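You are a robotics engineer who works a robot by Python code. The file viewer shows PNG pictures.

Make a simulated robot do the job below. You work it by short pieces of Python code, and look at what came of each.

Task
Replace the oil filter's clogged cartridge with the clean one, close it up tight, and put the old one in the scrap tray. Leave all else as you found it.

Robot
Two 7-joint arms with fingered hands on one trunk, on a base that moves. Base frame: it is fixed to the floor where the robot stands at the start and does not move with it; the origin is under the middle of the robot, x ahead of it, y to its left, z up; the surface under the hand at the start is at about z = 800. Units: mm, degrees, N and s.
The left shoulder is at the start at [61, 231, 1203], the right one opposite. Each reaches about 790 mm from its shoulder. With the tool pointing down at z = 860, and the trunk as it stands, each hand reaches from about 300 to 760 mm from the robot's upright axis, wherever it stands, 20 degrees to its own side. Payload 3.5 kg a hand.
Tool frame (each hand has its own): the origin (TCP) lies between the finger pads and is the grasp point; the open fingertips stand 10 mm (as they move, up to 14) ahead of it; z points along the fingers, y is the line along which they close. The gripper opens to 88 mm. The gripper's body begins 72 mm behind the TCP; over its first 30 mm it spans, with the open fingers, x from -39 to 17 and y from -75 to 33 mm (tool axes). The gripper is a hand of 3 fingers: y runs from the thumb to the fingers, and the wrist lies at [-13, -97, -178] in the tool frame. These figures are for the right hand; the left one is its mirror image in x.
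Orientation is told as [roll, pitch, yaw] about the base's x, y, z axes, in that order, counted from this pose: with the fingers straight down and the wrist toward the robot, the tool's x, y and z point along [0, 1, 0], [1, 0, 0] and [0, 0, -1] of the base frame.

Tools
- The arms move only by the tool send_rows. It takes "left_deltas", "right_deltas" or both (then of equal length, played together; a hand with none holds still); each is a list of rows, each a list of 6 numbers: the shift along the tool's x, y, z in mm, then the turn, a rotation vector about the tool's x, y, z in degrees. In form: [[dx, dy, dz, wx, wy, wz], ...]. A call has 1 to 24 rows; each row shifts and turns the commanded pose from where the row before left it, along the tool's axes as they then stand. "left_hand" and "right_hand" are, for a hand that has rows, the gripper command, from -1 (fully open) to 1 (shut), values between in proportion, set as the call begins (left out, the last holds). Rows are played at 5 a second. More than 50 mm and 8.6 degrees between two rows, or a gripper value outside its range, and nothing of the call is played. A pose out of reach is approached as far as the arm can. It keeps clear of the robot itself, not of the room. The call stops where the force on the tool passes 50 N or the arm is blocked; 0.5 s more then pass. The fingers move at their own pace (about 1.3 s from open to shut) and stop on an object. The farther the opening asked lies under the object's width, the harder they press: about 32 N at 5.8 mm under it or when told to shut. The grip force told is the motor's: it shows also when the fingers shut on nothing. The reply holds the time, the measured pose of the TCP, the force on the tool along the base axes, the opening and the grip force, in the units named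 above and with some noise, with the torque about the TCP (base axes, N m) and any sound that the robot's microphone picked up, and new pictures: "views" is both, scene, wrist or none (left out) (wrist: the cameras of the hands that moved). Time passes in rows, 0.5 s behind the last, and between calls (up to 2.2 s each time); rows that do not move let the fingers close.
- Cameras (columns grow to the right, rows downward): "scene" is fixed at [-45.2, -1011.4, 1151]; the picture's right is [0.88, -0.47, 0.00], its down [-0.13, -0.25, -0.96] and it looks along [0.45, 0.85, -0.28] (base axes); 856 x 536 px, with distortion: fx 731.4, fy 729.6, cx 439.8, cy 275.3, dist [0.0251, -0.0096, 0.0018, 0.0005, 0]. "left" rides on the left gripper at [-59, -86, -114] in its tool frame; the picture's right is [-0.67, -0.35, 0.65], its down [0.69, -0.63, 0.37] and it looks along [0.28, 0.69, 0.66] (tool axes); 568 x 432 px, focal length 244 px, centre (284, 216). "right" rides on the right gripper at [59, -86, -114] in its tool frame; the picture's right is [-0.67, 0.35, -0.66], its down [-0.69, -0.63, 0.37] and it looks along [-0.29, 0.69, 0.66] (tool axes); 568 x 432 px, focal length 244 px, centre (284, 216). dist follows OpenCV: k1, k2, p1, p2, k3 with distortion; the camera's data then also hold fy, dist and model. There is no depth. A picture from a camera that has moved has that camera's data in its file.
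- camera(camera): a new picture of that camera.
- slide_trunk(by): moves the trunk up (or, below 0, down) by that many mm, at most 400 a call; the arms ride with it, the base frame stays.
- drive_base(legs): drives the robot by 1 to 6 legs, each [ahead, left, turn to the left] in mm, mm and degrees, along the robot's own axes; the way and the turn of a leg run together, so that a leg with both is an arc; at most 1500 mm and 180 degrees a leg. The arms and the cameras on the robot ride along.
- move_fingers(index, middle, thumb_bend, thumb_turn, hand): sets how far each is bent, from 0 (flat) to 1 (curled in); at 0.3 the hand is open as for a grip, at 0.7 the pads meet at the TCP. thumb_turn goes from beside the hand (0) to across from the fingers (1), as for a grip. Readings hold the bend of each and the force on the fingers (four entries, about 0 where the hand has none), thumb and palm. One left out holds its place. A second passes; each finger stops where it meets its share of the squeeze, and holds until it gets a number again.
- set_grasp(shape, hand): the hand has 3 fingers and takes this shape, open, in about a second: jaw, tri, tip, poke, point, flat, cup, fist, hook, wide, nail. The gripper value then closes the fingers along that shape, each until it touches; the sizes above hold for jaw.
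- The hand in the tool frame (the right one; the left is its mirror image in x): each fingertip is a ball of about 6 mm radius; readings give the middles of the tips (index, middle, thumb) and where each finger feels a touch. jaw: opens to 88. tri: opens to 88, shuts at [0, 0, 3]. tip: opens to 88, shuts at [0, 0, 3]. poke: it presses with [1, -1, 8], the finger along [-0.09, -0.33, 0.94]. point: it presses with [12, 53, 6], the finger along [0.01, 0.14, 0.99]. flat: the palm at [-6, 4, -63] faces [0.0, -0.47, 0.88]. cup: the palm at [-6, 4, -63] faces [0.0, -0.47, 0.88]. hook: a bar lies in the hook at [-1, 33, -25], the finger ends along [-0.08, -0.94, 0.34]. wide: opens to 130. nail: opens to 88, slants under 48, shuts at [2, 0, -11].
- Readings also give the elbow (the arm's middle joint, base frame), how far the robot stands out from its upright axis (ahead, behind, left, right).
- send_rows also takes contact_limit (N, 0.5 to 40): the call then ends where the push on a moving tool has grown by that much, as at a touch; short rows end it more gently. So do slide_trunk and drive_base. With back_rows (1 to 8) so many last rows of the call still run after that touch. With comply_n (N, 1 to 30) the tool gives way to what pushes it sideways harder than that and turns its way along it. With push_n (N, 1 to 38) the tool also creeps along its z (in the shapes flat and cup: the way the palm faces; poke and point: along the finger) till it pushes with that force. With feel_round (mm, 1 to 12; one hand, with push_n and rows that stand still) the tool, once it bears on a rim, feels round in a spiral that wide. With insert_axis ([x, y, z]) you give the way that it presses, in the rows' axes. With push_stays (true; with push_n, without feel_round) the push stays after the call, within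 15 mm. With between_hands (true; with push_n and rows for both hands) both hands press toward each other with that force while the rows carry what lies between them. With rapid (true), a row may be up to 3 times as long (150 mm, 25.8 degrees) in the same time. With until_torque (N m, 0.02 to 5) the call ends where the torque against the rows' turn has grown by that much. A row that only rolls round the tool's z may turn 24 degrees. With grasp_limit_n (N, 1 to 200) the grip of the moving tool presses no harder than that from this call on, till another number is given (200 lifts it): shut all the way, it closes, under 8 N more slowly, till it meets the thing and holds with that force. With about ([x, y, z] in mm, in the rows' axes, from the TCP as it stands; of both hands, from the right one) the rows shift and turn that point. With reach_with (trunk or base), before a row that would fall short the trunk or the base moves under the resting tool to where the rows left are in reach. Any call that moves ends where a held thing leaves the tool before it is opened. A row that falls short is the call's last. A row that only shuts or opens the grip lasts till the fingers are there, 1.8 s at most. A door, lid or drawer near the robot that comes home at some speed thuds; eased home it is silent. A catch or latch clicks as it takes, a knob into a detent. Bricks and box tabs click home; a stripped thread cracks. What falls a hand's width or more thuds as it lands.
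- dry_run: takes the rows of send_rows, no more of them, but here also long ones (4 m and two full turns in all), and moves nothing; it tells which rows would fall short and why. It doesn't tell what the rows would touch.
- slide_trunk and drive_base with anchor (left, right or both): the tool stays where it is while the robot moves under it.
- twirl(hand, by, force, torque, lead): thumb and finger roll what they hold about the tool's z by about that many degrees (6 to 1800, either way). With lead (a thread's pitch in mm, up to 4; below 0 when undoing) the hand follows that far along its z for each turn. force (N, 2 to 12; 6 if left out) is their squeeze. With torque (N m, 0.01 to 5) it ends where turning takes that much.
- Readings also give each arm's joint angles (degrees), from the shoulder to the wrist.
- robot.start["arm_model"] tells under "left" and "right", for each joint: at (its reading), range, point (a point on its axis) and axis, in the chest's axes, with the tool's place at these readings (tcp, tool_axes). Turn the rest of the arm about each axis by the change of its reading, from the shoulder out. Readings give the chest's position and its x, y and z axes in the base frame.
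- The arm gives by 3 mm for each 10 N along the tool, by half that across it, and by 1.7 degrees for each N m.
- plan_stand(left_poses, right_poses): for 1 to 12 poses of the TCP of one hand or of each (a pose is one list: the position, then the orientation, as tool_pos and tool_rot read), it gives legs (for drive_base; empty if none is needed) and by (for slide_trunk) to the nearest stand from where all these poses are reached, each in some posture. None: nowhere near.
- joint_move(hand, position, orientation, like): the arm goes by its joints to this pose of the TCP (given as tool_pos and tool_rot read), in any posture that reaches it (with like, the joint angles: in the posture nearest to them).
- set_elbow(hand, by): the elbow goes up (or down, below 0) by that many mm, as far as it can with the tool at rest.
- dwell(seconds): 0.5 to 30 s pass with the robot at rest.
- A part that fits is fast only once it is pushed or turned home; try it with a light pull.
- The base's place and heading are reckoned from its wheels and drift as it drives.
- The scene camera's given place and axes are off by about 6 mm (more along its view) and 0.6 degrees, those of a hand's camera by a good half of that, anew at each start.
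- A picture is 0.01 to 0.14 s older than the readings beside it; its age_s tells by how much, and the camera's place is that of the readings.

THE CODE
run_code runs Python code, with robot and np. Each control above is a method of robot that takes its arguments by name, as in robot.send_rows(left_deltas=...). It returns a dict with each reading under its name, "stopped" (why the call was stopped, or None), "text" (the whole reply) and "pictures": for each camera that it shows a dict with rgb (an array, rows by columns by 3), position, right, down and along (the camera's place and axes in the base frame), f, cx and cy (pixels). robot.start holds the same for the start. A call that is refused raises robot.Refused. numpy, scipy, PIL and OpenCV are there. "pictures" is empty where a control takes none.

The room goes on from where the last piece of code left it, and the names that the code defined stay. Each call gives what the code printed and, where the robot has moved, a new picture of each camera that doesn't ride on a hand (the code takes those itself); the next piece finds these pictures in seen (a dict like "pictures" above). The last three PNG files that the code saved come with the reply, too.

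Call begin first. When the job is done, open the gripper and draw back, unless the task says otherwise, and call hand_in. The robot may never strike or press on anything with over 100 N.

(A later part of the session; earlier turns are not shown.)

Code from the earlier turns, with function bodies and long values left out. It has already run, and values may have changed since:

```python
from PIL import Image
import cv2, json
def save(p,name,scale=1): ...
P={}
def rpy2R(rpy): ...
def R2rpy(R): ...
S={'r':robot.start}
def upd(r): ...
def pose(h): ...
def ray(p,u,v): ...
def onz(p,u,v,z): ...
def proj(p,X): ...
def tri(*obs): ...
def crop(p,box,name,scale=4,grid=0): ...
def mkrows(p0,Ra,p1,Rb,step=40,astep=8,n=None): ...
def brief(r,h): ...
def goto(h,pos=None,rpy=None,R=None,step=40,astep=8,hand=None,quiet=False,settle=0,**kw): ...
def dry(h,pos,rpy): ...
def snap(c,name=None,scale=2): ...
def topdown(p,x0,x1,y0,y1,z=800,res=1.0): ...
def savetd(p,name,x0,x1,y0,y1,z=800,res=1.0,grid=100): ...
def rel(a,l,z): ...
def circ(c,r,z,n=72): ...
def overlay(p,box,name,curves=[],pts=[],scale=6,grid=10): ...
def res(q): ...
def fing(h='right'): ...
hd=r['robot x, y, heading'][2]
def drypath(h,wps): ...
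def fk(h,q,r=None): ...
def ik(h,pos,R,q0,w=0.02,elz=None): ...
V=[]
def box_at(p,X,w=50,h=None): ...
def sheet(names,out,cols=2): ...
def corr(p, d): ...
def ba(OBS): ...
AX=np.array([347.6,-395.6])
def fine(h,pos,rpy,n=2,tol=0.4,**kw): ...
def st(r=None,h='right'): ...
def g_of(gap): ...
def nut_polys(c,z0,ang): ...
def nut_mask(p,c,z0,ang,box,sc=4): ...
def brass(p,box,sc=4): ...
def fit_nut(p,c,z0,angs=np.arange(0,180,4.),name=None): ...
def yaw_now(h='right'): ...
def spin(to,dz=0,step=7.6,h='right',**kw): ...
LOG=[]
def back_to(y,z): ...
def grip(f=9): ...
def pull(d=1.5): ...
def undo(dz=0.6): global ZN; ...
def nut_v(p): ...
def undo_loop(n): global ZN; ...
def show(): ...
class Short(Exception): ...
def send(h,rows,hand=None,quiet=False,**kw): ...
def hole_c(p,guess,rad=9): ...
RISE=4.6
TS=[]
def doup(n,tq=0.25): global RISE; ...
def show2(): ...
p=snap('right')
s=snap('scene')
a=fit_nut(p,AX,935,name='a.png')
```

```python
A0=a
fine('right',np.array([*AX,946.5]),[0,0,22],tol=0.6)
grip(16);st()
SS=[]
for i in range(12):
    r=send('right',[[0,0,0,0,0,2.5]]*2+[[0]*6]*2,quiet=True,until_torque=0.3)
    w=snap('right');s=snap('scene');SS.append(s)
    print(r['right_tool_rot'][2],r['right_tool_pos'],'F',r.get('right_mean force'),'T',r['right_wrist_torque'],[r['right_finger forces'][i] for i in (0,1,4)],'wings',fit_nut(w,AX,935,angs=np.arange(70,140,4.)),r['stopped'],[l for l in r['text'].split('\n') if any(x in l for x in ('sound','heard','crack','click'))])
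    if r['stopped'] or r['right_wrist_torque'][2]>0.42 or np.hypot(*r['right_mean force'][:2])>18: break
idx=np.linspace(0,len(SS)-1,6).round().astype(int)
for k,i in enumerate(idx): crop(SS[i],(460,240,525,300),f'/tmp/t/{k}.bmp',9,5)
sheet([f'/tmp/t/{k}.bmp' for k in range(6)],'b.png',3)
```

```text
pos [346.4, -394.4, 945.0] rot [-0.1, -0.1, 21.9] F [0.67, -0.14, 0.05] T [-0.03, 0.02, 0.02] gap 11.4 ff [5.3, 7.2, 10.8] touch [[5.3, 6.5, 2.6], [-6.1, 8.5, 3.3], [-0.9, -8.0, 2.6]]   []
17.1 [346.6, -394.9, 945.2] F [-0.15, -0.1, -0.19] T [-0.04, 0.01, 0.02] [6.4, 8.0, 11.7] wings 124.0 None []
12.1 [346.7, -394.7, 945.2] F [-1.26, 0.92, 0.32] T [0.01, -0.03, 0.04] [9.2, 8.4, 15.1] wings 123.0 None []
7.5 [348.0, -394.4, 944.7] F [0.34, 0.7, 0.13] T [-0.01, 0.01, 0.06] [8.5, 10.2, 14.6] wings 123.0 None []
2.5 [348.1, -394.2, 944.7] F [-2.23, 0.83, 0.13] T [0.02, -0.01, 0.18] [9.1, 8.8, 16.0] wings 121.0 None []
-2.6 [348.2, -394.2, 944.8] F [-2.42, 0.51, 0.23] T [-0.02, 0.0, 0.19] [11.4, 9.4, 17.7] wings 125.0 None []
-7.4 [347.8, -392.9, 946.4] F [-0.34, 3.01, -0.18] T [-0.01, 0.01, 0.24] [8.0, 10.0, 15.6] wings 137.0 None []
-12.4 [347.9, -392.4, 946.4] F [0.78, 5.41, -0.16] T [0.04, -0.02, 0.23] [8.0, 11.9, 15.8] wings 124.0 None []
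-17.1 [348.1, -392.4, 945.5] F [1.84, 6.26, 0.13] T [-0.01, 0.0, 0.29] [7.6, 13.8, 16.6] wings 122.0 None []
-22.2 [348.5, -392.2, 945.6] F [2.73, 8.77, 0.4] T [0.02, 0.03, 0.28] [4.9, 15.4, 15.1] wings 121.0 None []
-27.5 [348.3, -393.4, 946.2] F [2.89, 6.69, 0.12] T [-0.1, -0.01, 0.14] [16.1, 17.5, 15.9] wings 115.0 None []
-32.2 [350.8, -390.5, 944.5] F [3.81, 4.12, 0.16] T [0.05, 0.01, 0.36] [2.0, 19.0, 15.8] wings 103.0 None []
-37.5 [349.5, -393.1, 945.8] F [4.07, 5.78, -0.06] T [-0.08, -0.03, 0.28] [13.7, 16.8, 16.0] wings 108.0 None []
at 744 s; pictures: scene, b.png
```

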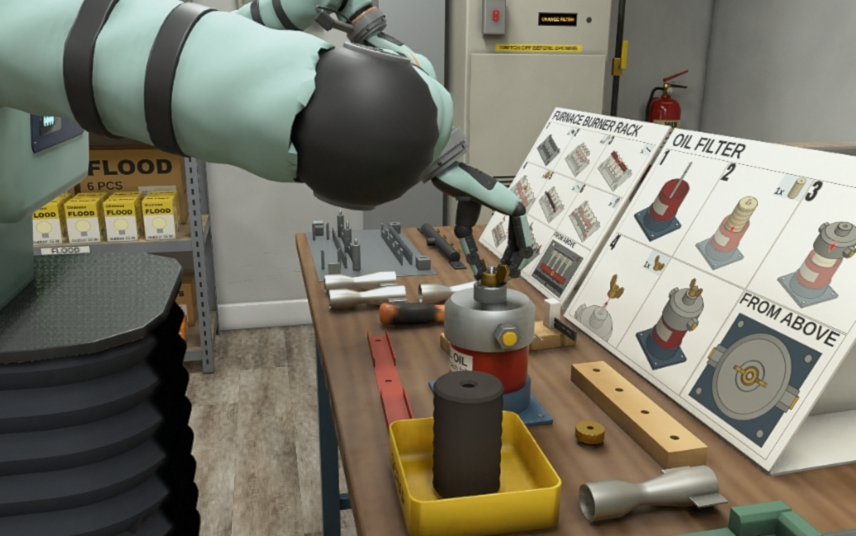

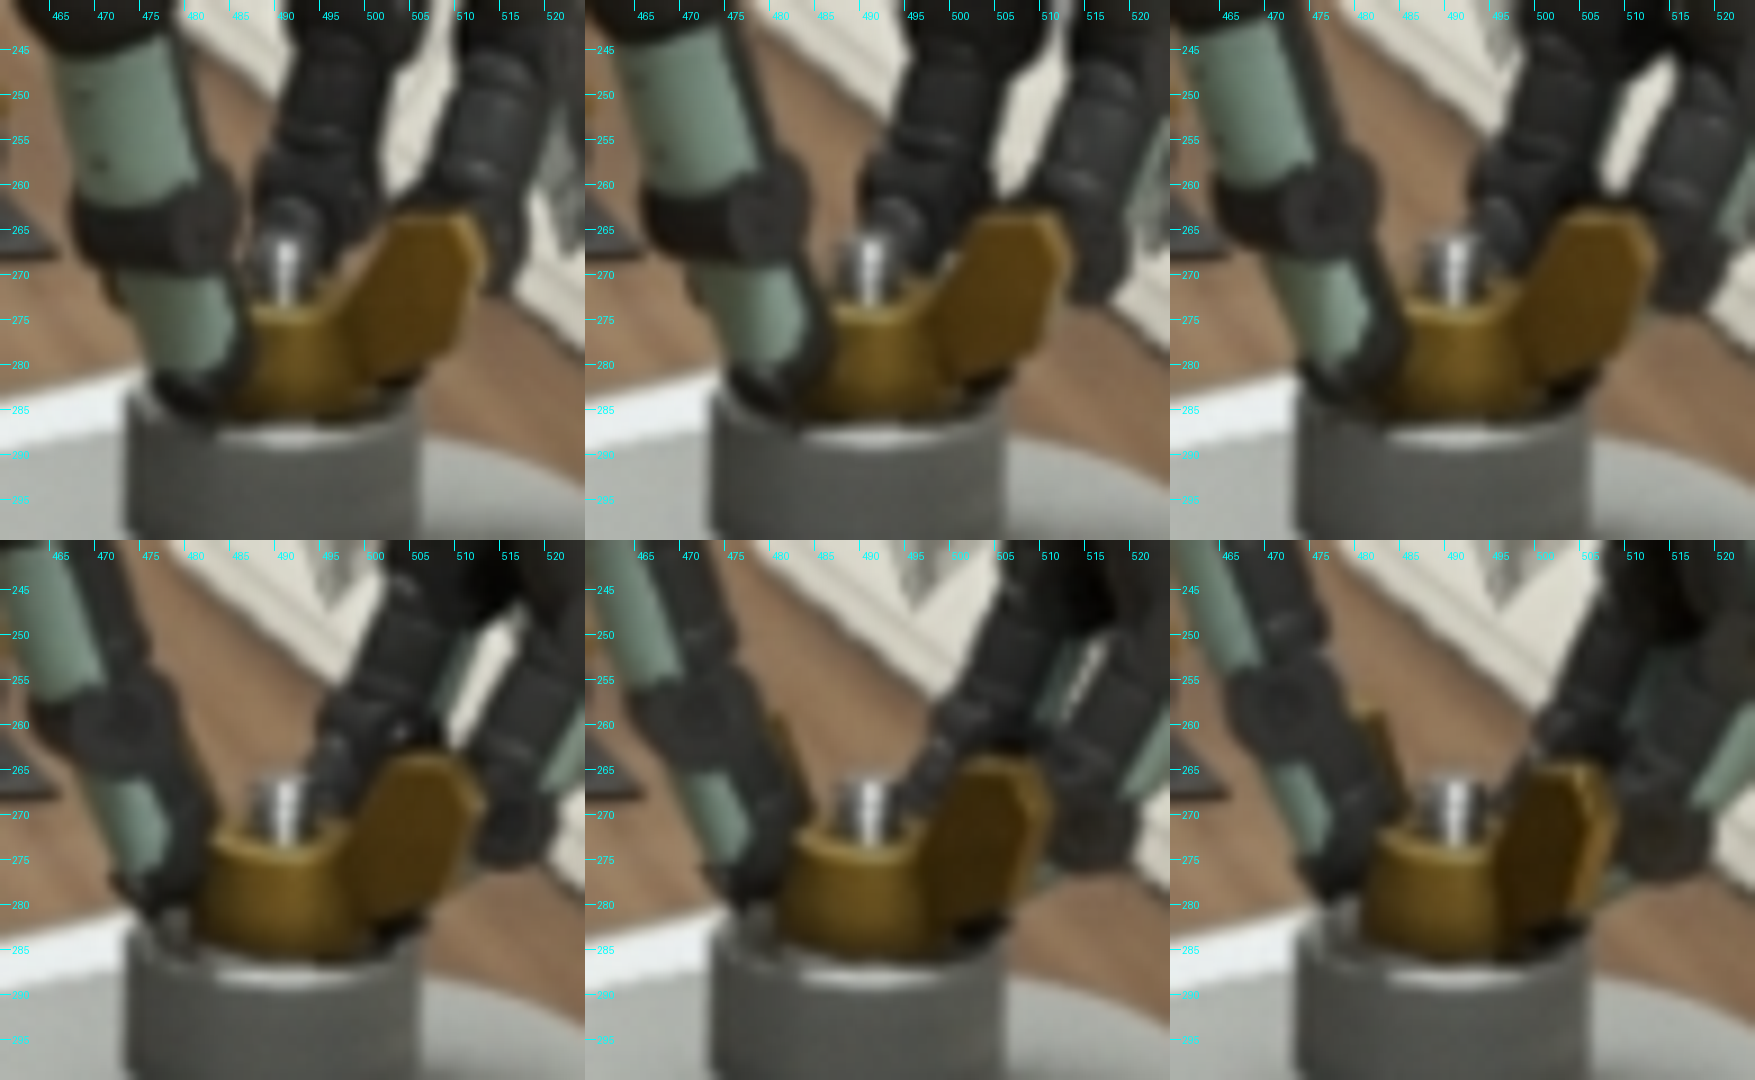

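```python
spin(-12,step=5);st()
send('right',[[0]*6]*2,hand=g_of(60),quiet=True)
fine('right',np.array([*AX,950]),[0,0,-25],tol=0.6,n=3);st()
p=snap('right');s=snap('scene');TS.append(s);a=fit_nut(p,AX,935);print('wings',a)
def prof(p,u0,u1,v0,v1):
    im=np.asarray(p['rgb']).astype(float)[v0:v1,u0:u1].mean(1)
    y=(im[:,0]-im[:,2])/(im.sum(1));return y
def edge(p,u0,u1,v0,v1):
    y=prof(p,u0,u1,v0,v1);lo,hi=y[:2].mean(),y[-3:].mean()
    return round(v0-0.5+float(np.sum(np.clip((hi-y)/(hi-lo),0,1))),2)
print('start',nut_v(P['scene']),edge(P['scene'],484,488,249,262),edge(LOG[0][2] if False else P['s15'],484,488,249,262))
for k,t in enumerate(TS[:8]): print(k,nut_v(t),edge(t,484,488,248,262))
for k,t in enumerate([P['scene'],TS[6],TS[7],s]): crop(t,(470,248,515,293),f'/tmp/t/{k}.bmp',14,5)
sheet([f'/tmp/t/{k}.bmp' for k in range(4)],'b.png',2)
print(S['r']['text'])
```

```text
pos [348.0, -394.8, 946.3] rot [-0.5, -0.4, -12.8] F [0.0, 0.7, 0.7] T [-0.06, -0.04, -0.04] gap 10.2 ff [5.6, 12.9, 14.1] touch [[5.1, 5.3, 3.4], [-5.7, 7.3, 7.9], [3.7, -6.7, 1.8]]   []
pos [348.8, -395.6, 949.6] rot [-0.1, -0.3, -25.2] F [0.7, -0.4, -0.1] T [0.0, -0.02, -0.02] gap 56.9 ff [0.1, 0.0, 0.1] touch None   []
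wings 103.0
start 257.25 255.05 255.88
0 269.96 251.48
1 255.25 251.86
2 255.5 253.42
3 256.0 253.64
4 256.5 254.34
5 257.38 254.77
6 257.62 255.4
7 258.25 256.03
time_s: 749.2
left_tool_pos: [449.6, 48.7, 1080.0]
left_tool_rot: [-0.1, -0.5, -35.2]
left_ft_force: [0.8, -0.2, 0.4]
left_wrist_torque: [0.0, 0.03, -0.01]
left_finger_gap: 55.7
left_grip_force: 0.0
left_shape: tri
left_bend: [0.45, 0.45, 0.45, 0.99]
left_finger forces: [0.1, 0.1, 0.0, 0.0, 0.0, 0.0]
left_fingertips: [[-7.1, 34.1, 3.9], [7.0, 34.7, 3.3], [0.5, -35.4, 4.3]]
left_joint angles: [33.6, 80.7, -5.7, 108.6, 109.4, -88.7, 36.4]
left_elbow: [168.0, 286.8, 1153.3]
right_tool_pos: [348.8, -395.6, 949.6]
right_tool_rot: [-0.1, -0.3, -25.2]
right_ft_force: [0.7, -0.4, -0.1]
right_wrist_torque: [0.0, -0.02, -0.02]
right_finger_gap: 56.9
right_grip_force: 0.1
right_shape: tri
right_bend: [0.43, 0.43, 0.45, 0.99]
right_finger forces: [0.1, 0.0, 0.0, 0.1, 0.1, 0.0]
right_fingertips: [[8.1, 36.3, 2.6], [-9.1, 36.1, 3.3], [-0.1, -36.6, 2.8]]
right_joint angles: [69.7, 42.7, -62.8, 113.2, 77.6, -117.1, 127.4]
right_elbow: [110.7, -614.8, 1110.3]
right joints allow a turn about the tool's z of: [30.0, -180.0]
trunk travel left (down, up): [-257.0, 198.0]
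robot x, y, heading: [-113.1, -185.0, -14.7]
stands out: [556.0, 263.0, 596.0, 424.0]
chest position: [-106.2, -182.8, 1180.7]
chest axes: [[0.9621, -0.2505, -0.1076], [0.2519, 0.9678, -0.001], [0.1044, -0.0261, 0.9942]]
at 749 s; pictures: scene, b.png
```

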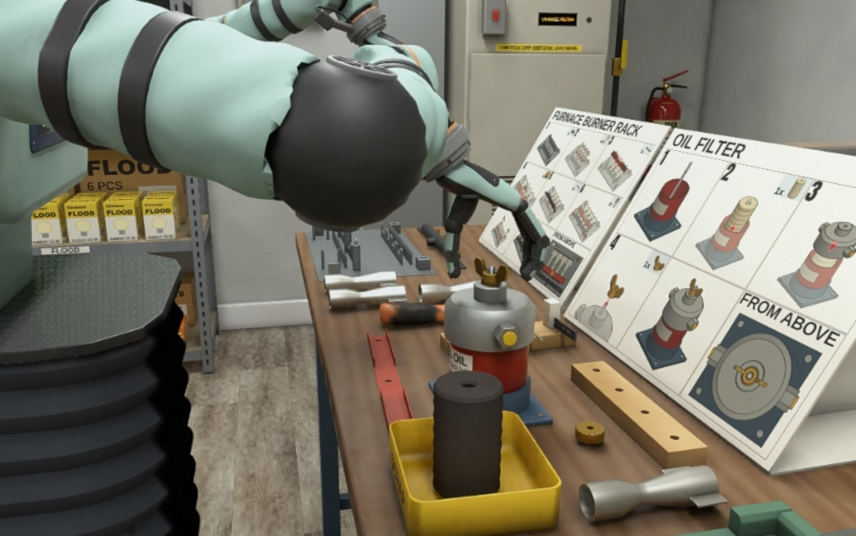

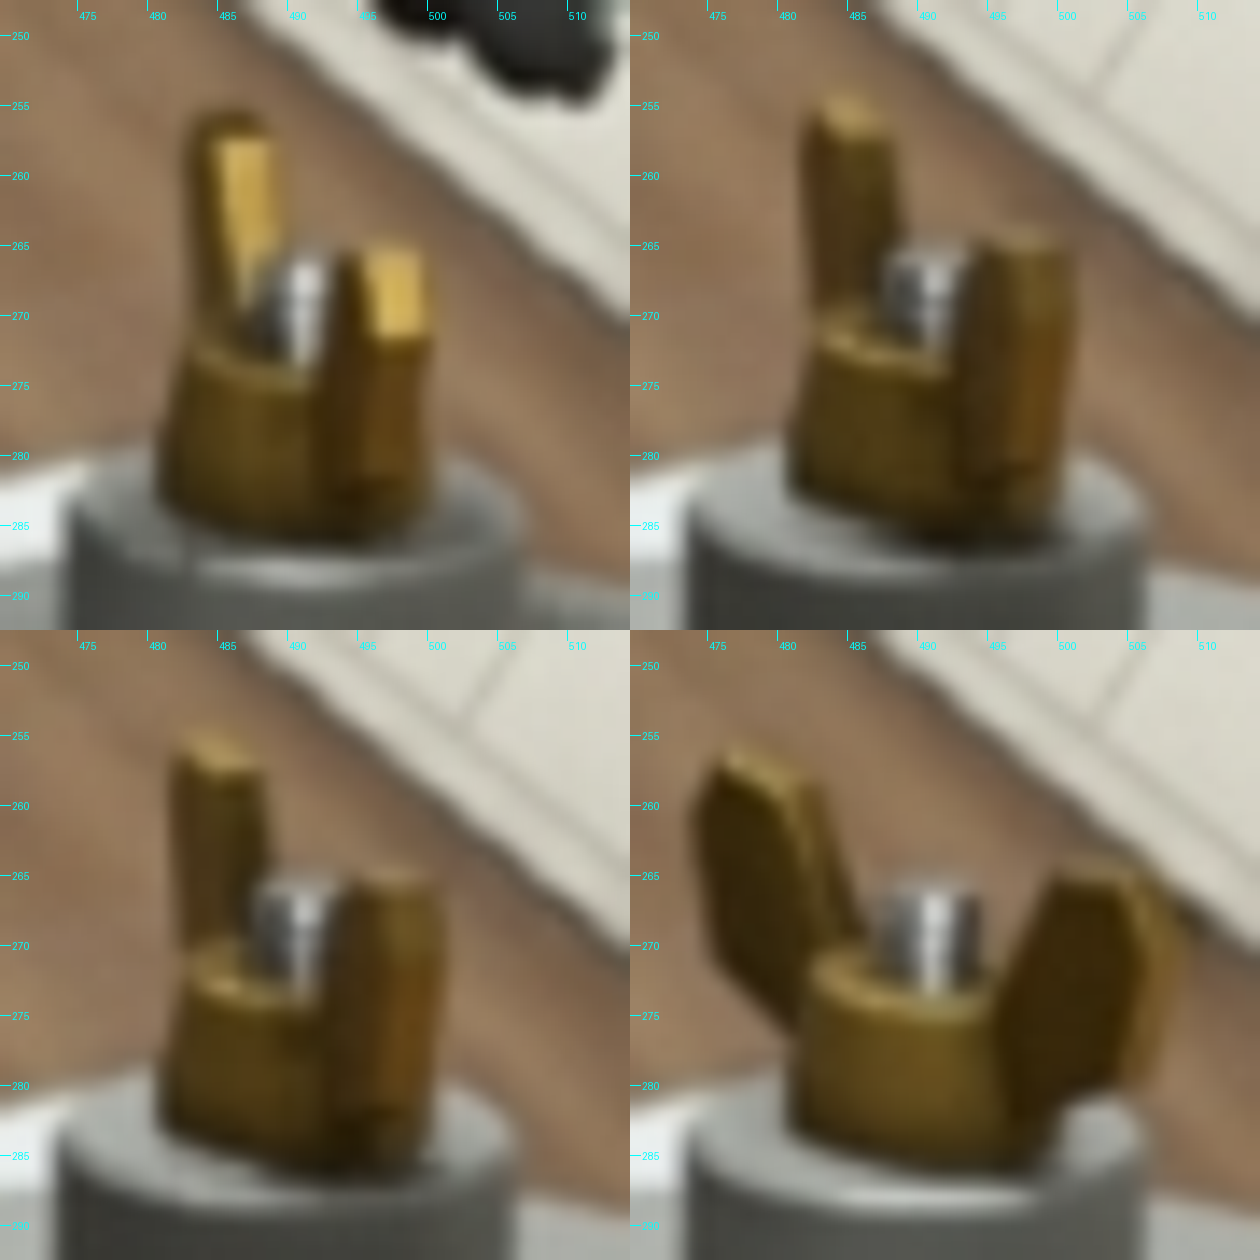

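```python
back_to(141,947.0);st();print(S['r']['right_joint angles'])
send('right',[[0]*6],hand=g_of(40),quiet=True)
r=send('right',[[0]*6]*5,hand=1,grasp_limit_n=10,quiet=True);st()
r=send('right',[[0]*6]*3,hand=1,grasp_limit_n=18,quiet=True);st()
def wing_scene(s,angs=np.arange(40,135,1.)):
    # the nut's place in the scene camera's own frame
    c=onz(s,490.9,266.0,952.5)[:2];box=np.array((465,248,518,292));b,im=brass(s,box)
    def sc(a):
        m=nut_mask(s,c,934.5,a,box);return (m&b).sum()-0.35*(m&(1-b)).sum()
    return max(angs,key=sc)
print('check',wing_scene(P['scene']),wing_scene(TS[7]),wing_scene(TS[-1]),'now',wing_scene(snap('scene')))
w=snap('right');s=snap('scene')
crop(s,(460,240,525,300),'/tmp/t/0.bmp',11,5);crop(w,(225,215,305,295),'/tmp/t/1.bmp',8.5,10)
sheet([f'/tmp/t/{k}.bmp' for k in range(2)],'b.png',2)
```

```text
pos [347.7, -394.8, 948.8] rot [0.2, -0.1, 140.7] F [-0.2, 0.0, -0.4] T [0.02, 0.03, -0.02] gap 56.9 ff [0.0, 0.1, 0.0] touch None   []
[78.9, 29.7, -59.7, 58.1, 158.1, -133.0, -59.9]
pos [347.8, -395.6, 947.7] rot [0.2, 0.0, 140.7] F [-0.3, -0.79, 0.12] T [-0.03, 0.03, 0.01] gap 19.3 ff [2.8, 1.7, 6.2] touch [[5.2, 6.6, 2.4], [-11.1, 17.0, 2.6], [-0.9, -10.6, 1.5]]   []
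pos [347.7, -397.9, 947.3] rot [0.1, 0.1, 140.8] F [-0.25, -3.65, -0.09] T [-0.01, 0.03, 0.04] gap 16.0 ff [7.4, 5.6, 15.3] touch [[6.0, 6.6, 2.6], [-9.7, 14.8, 2.0], [0.1, -9.0, 1.8]]   []
check 76.0 79.0 103.0 now 102.0
at 758 s; pictures: scene, b.png
```

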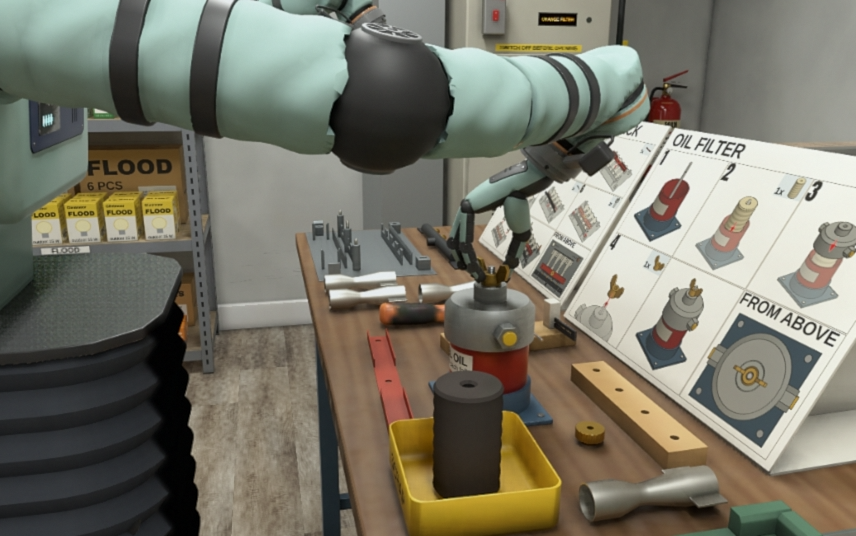

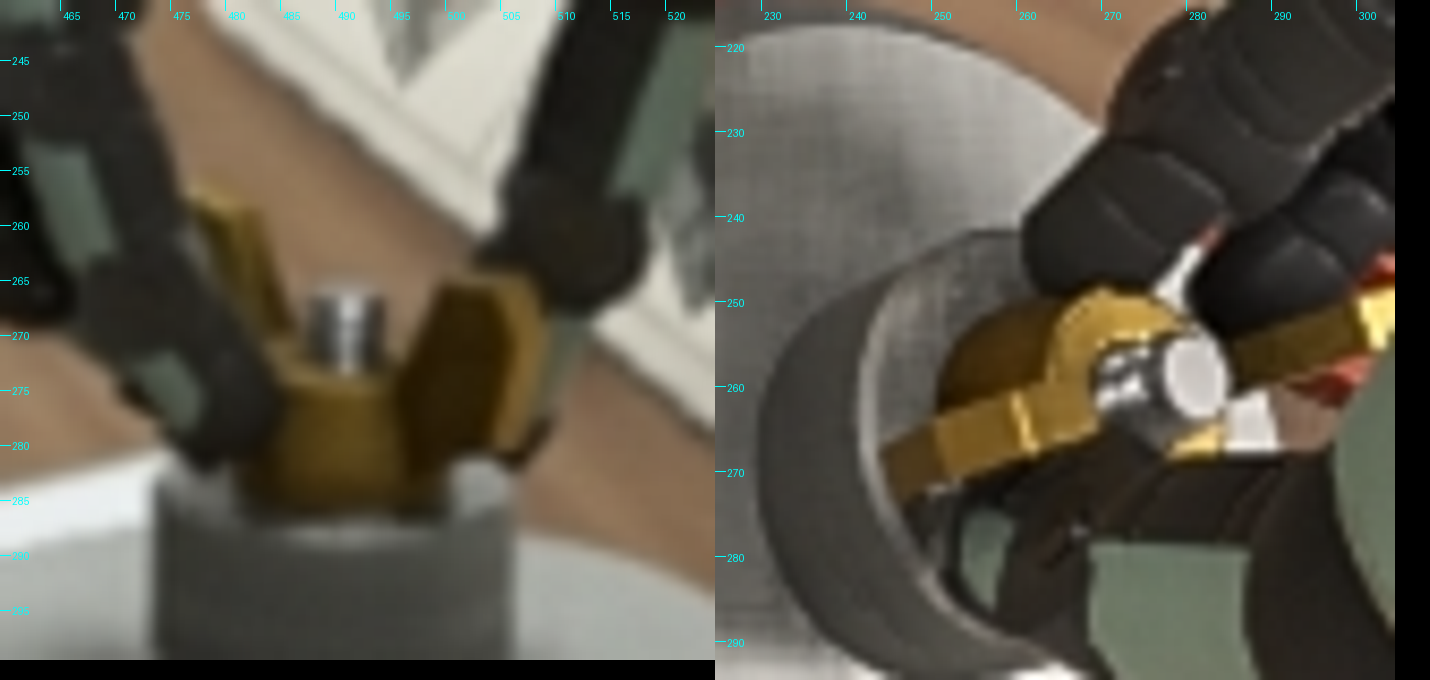

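```python
SS=[];TL=[]
def tighten(n,tmax=0.55,amin=72,fmax=20):
    for i in range(n):
        r=send('right',[[0,0,0,0,0,2]]*2+[[0]*6]*2,quiet=True,until_torque=0.3)
        s=snap('scene');SS.append(s);a=wing_scene(s);TL.append((a,r['right_wrist_torque'][2]))
        snd=[l for l in r['text'].split('\n') if l.split(':')[0] not in robot.start and not any(x in l for x in ('touch','mean force','joints allow'))]
        print(r['right_tool_rot'][2],r['right_tool_pos'],'F',r.get('right_mean force'),'T',r['right_wrist_torque'][2],[r['right_finger forces'][i] for i in (0,1,4)],'wings',a,r['stopped'],snd)
        if r['stopped'] or snd or r['right_wrist_torque'][2]>tmax or a<amin or np.hypot(*r['right_mean force'][:2])>fmax: break
    w=snap('right')
    crop(s,(460,240,525,300),'/tmp/t/0.bmp',11,5);crop(w,(225,215,305,295),'/tmp/t/1.bmp',8.5,10)
    sheet([f'/tmp/t/{k}.bmp' for k in range(2)],'b.png',2)
tighten(12)
```

```text
137.4 [348.6, -397.6, 947.6] F [-3.85, -4.59, 0.95] T 0.14 [7.6, 8.6, 15.2] wings 102.0 None []
133.3 [348.3, -397.7, 947.9] F [-4.18, -5.46, 0.28] T 0.22 [7.4, 10.3, 15.5] wings 102.0 None []
129.5 [347.5, -399.0, 947.2] F [-5.13, -5.12, 0.68] T 0.28 [6.9, 13.3, 17.2] wings 102.0 None []
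126.1 [346.4, -397.6, 947.2] F [-5.97, -5.66, -0.1] T 0.4 [6.8, 17.8, 19.6] wings 99.0 None []
121.8 [346.5, -397.1, 947.3] F [-5.48, -5.9, 0.19] T 0.44 [6.4, 17.9, 21.4] wings 94.0 None []
117.7 [346.6, -397.1, 947.3] F [-6.19, -3.75, -0.07] T 0.48 [7.2, 18.6, 21.8] wings 91.0 None []
113.8 [347.1, -397.1, 947.1] F [-5.6, -3.52, 0.54] T 0.51 [6.7, 19.0, 22.6] wings 87.0 None []
110.0 [346.9, -396.9, 947.0] F [-5.65, -3.77, 1.27] T 0.52 [6.5, 19.6, 23.4] wings 83.0 None []
106.2 [346.6, -396.8, 947.0] F [-5.74, -3.11, 1.52] T 0.55 [6.1, 20.1, 24.1] wings 81.0 None []
102.1 [345.9, -397.0, 947.8] F [-7.22, -2.89, 1.61] T 0.6 [6.5, 21.3, 23.9] wings 78.0 None []
at 767 s; pictures: scene, b.png
```

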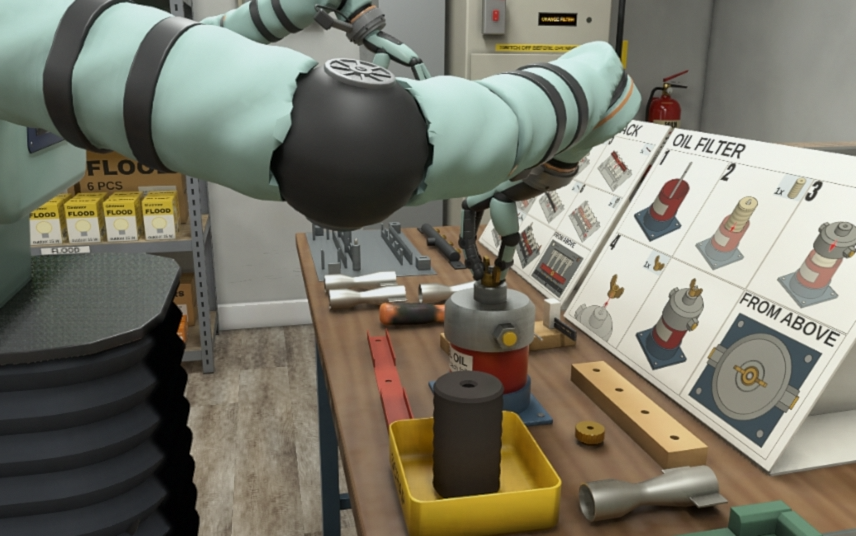

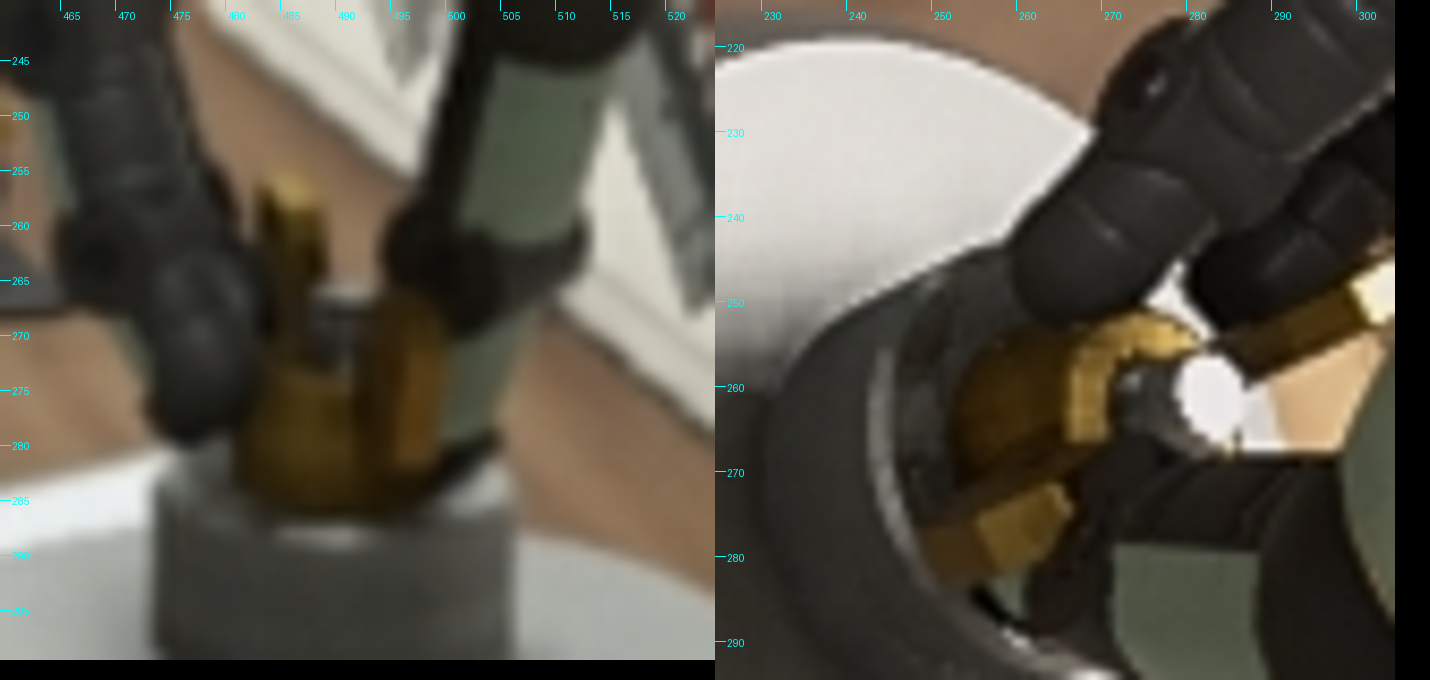

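```python
tighten(2,tmax=0.72,amin=70)
```

```text
98.0 [345.9, -396.8, 948.0] F [-8.33, -1.65, -0.09] T 0.58 [6.3, 21.4, 23.3] wings 74.0 None []
94.3 [345.6, -396.5, 948.0] F [-7.64, -2.67, 0.02] T 0.59 [6.1, 21.5, 24.6] wings 71.0 None []
at 769 s; pictures: scene, b.png
```

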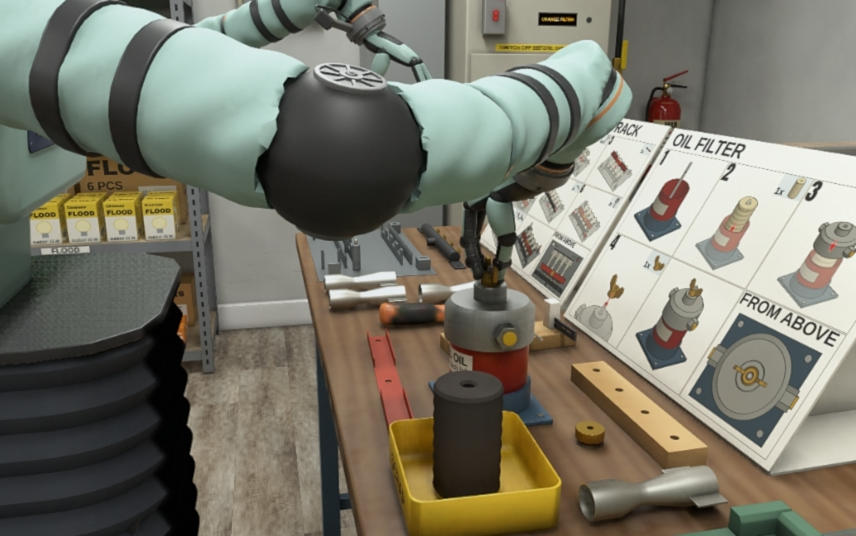

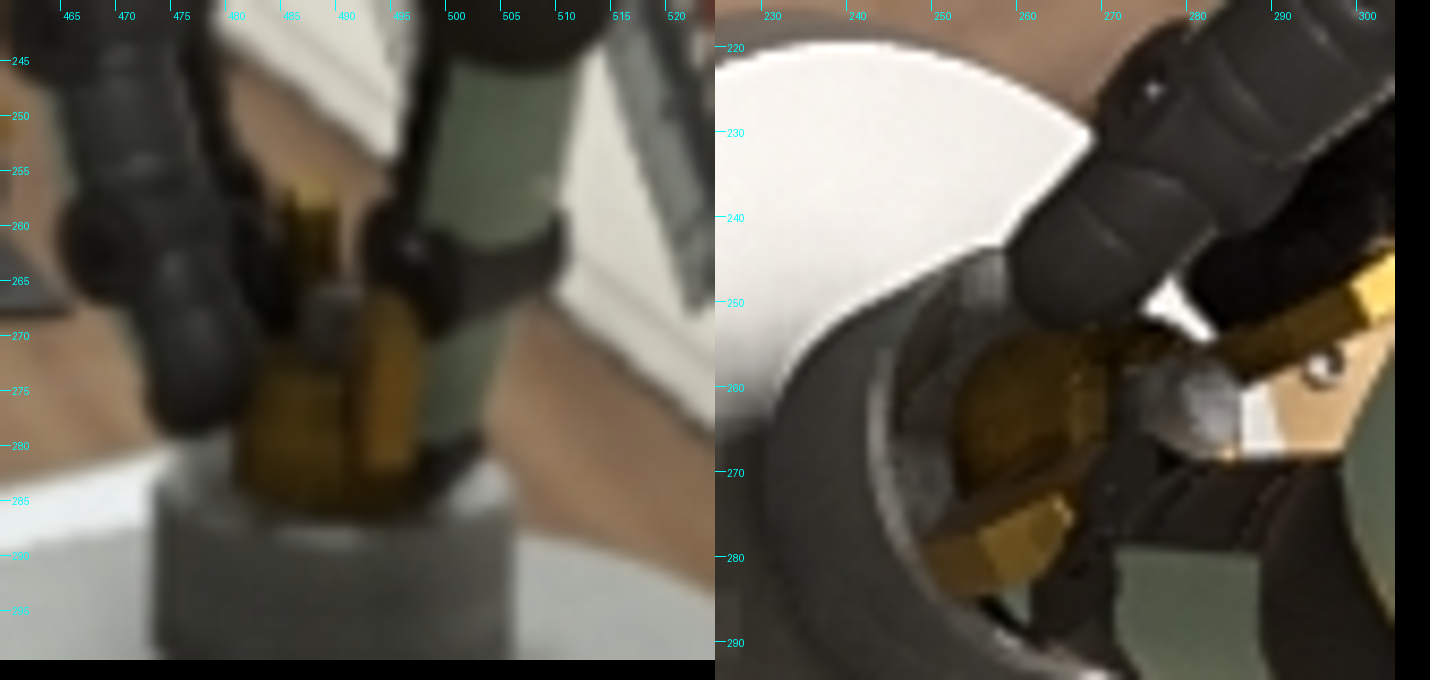

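```python
r=send('right',[[0,0,0,0,0,-2.5]]*3+[[0]*6]*2,quiet=True);st()
r=send('right',[[0]*6]*2,hand=g_of(62),quiet=True);st()
p,_=pose('right')
r=goto('right',[p[0],p[1],1000],step=10,quiet=True,contact_limit=4);st()
assert not r['stopped']
spin(10,step=8)
goto('right',[320,-425,1015],[0,0,hd],step=20,quiet=True,settle=2)
P['f1']=snap('right')
goto('right',[300,-450,1110],[0,0,hd],step=25,quiet=True,settle=2);st()
P['f2']=snap('right');s=snap('scene');P['fs']=s
print('wings',wing_scene(s))
crop(s,(430,240,560,400),'/tmp/t/0.bmp',6,10);crop(P['scene'],(430,240,560,400),'/tmp/t/1.bmp',6,10)
sheet([f'/tmp/t/{k}.bmp' for k in range(2)],'b.png',2)
crop(P['f1'],(130,180,270,320),'/tmp/t/0.bmp',6,10);crop(V[0],(130,180,270,320),'/tmp/t/1.bmp',6,10)
sheet([f'/tmp/t/{k}.bmp' for k in range(2)],'a.png',2)
save(P['f2'],'c.png',2)
```

```text
pos [345.9, -395.3, 947.2] rot [0.2, -0.1, 101.0] F [-4.41, -3.34, 1.46] T [-0.05, 0.03, 0.39] gap 12.0 ff [9.2, 13.9, 24.3] touch [[6.3, 4.4, 3.2], [-8.5, 15.8, 1.8], [0.9, -10.5, 2.0]]   []
pos [346.8, -394.9, 947.0] rot [0.2, -0.1, 101.0] F [-0.86, -0.96, 0.64] T [0.0, 0.01, -0.01] gap 61.4 ff [0.0, 0.1, 0.0] touch None   []
pos [348.1, -395.0, 1001.0] rot [0.4, -0.2, 100.6] F [0.5, -0.1, 0.3] T [0.01, -0.01, 0.0] gap 61.1 ff [0.0, 0.0, 0.0] touch None   []
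pos [300.9, -450.8, 1109.7] rot [0.4, 0.0, -14.6] F [-0.07, 0.27, 0.19] T [-0.01, -0.03, 0.0] gap 61.1 ff [0.1, 0.0, 0.0] touch None   []
wings 58.0
at 781 s; pictures: scene, b.png, a.png, c.png
```

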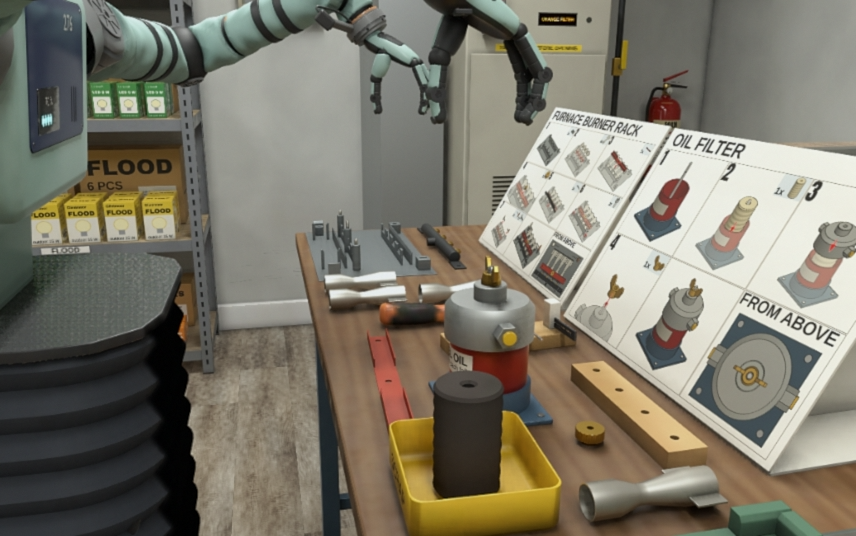

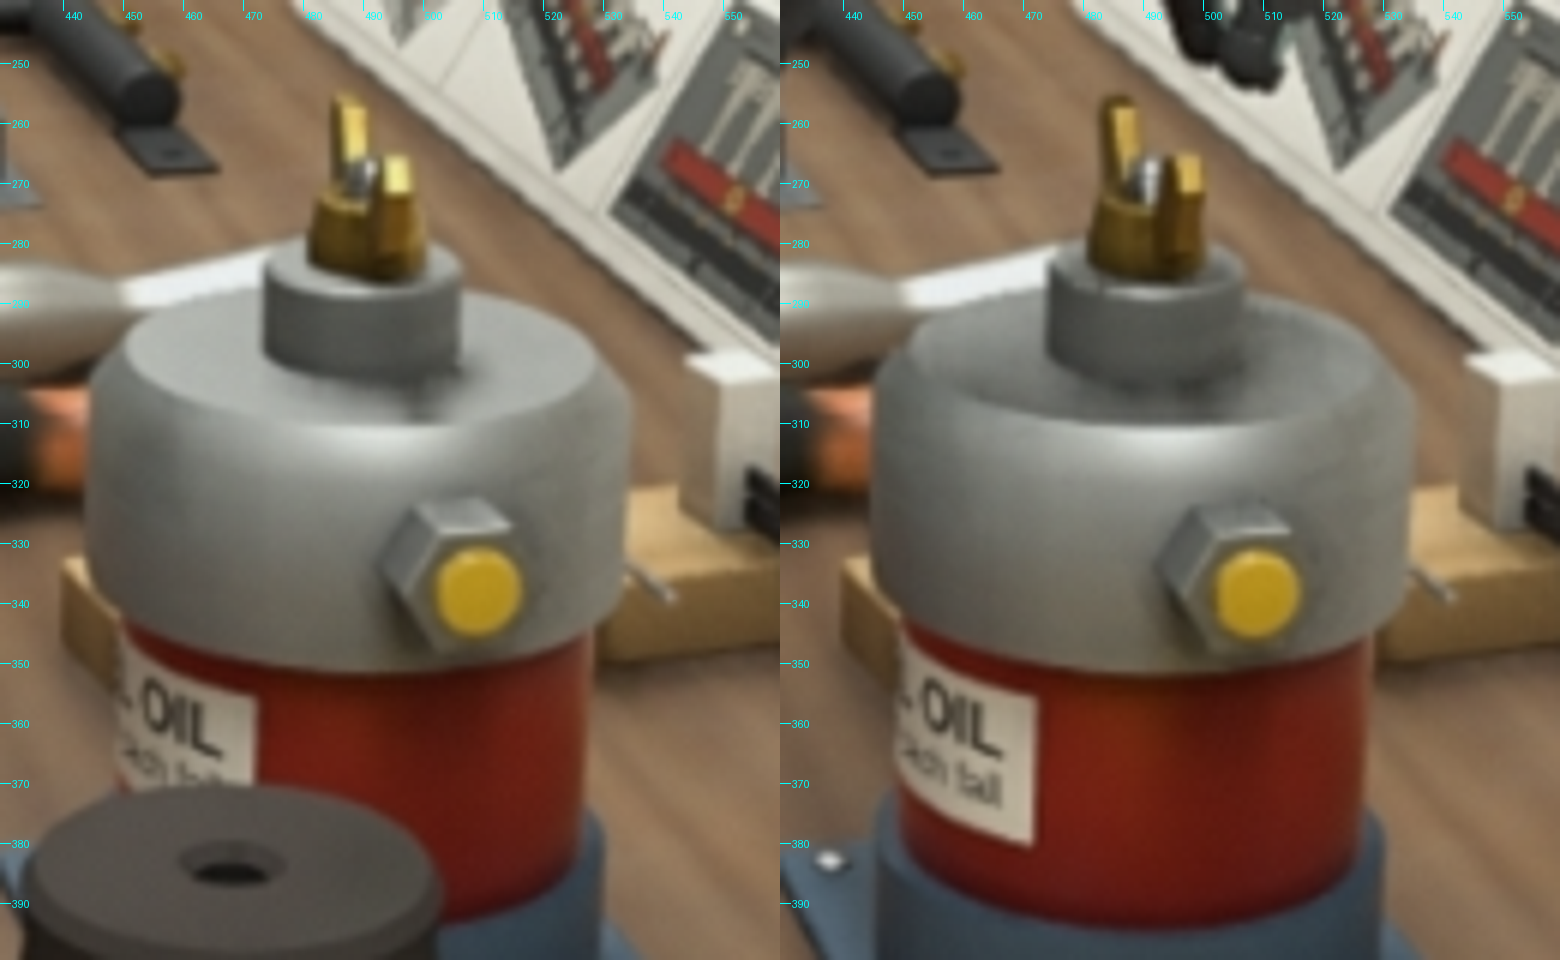

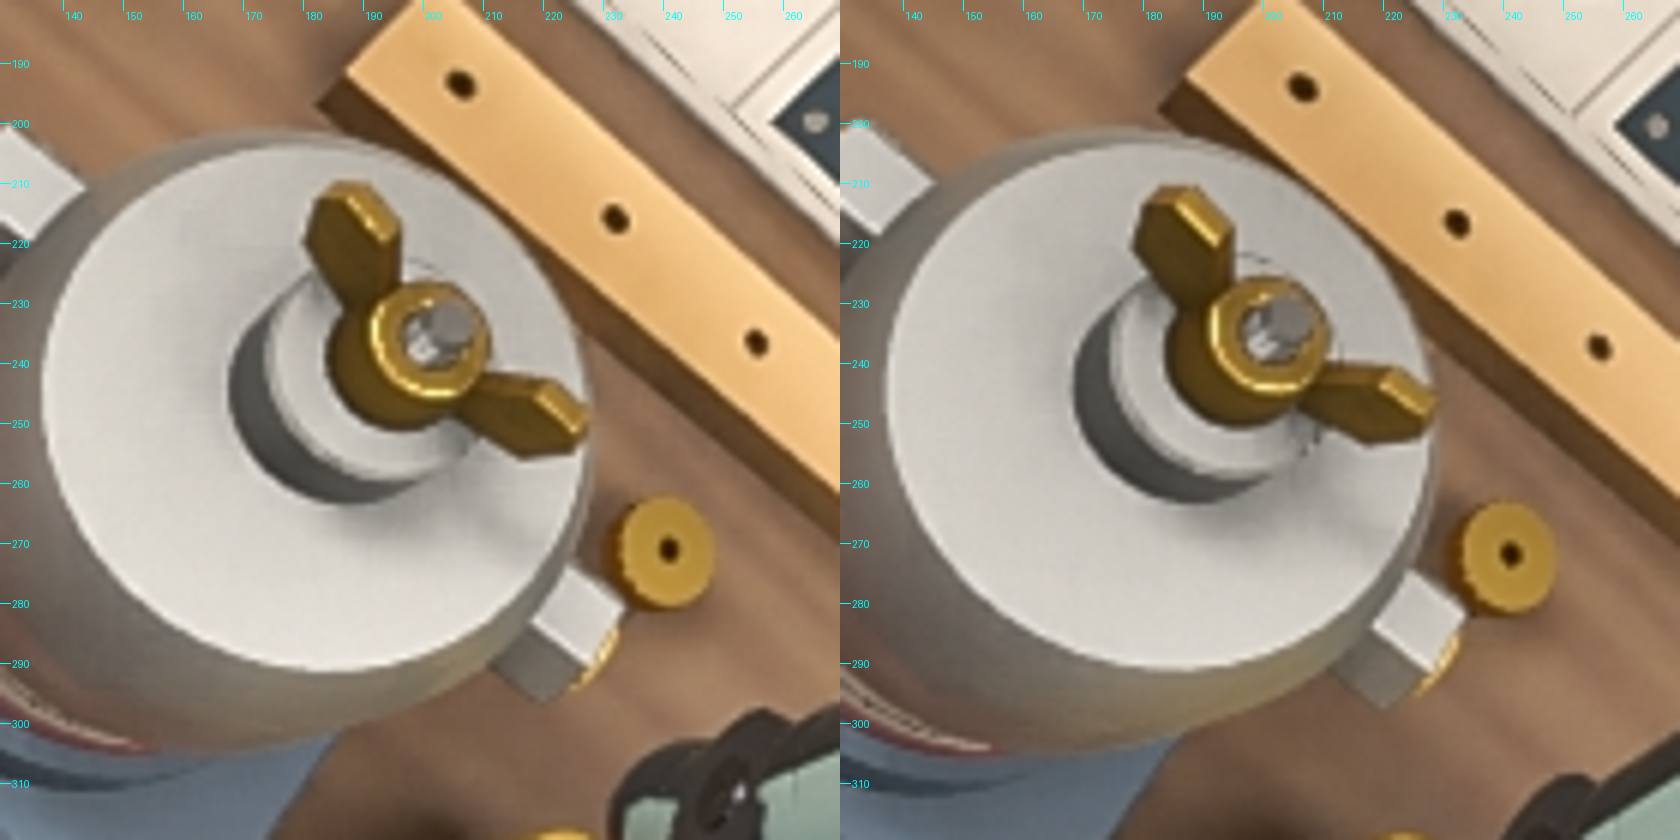

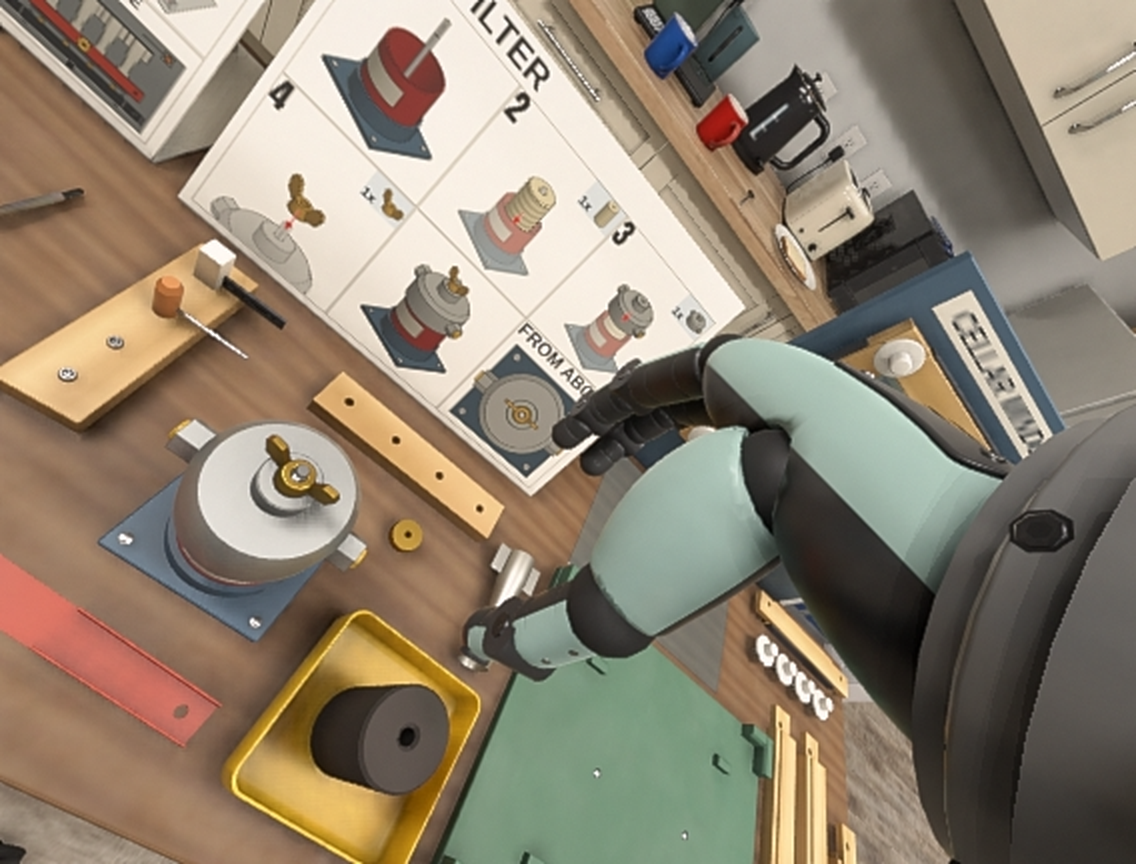

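```python
send('right',[[0]*6]*2,hand=-1,quiet=True);send('left',[[0]*6]*2,hand=-1,quiet=True)
goto('right',[250,-560,1150],[0,0,hd],step=25,quiet=True);st()
goto('left',[400,80,1140],[0,0,-25],step=25,quiet=True);st(h='left')
upd(robot.dwell(seconds=2))
s=snap('scene')
a_=np.asarray(s['rgb']).astype(float);b_=np.asarray(P['scene']['rgb']).astype(float)
d=np.abs(cv2.GaussianBlur(a_,(3,3),0)-cv2.GaussianBlur(b_,(3,3),0)).max(2)
Image.fromarray(np.clip(d*4,0,255).astype(np.uint8)).resize((1284,804)).save('a.png')
save(s,'b.png',1.5)
```

```text
pos [250.5, -559.3, 1150.8] rot [-0.1, 0.0, -14.6] F [0.8, 0.1, 0.0] T [0.04, 0.0, 0.0] gap 82.9 ff [0.1, 0.0, 0.1] touch None   []
pos [400.5, 79.4, 1139.2] rot [0.0, -0.3, -24.9] F [-0.3, -0.3, 0.0] T [0.02, -0.04, 0.03] gap 85.6 ff [0.0, 0.0, 0.0] touch None   []
at 793 s; pictures: scene, a.png, b.png
```

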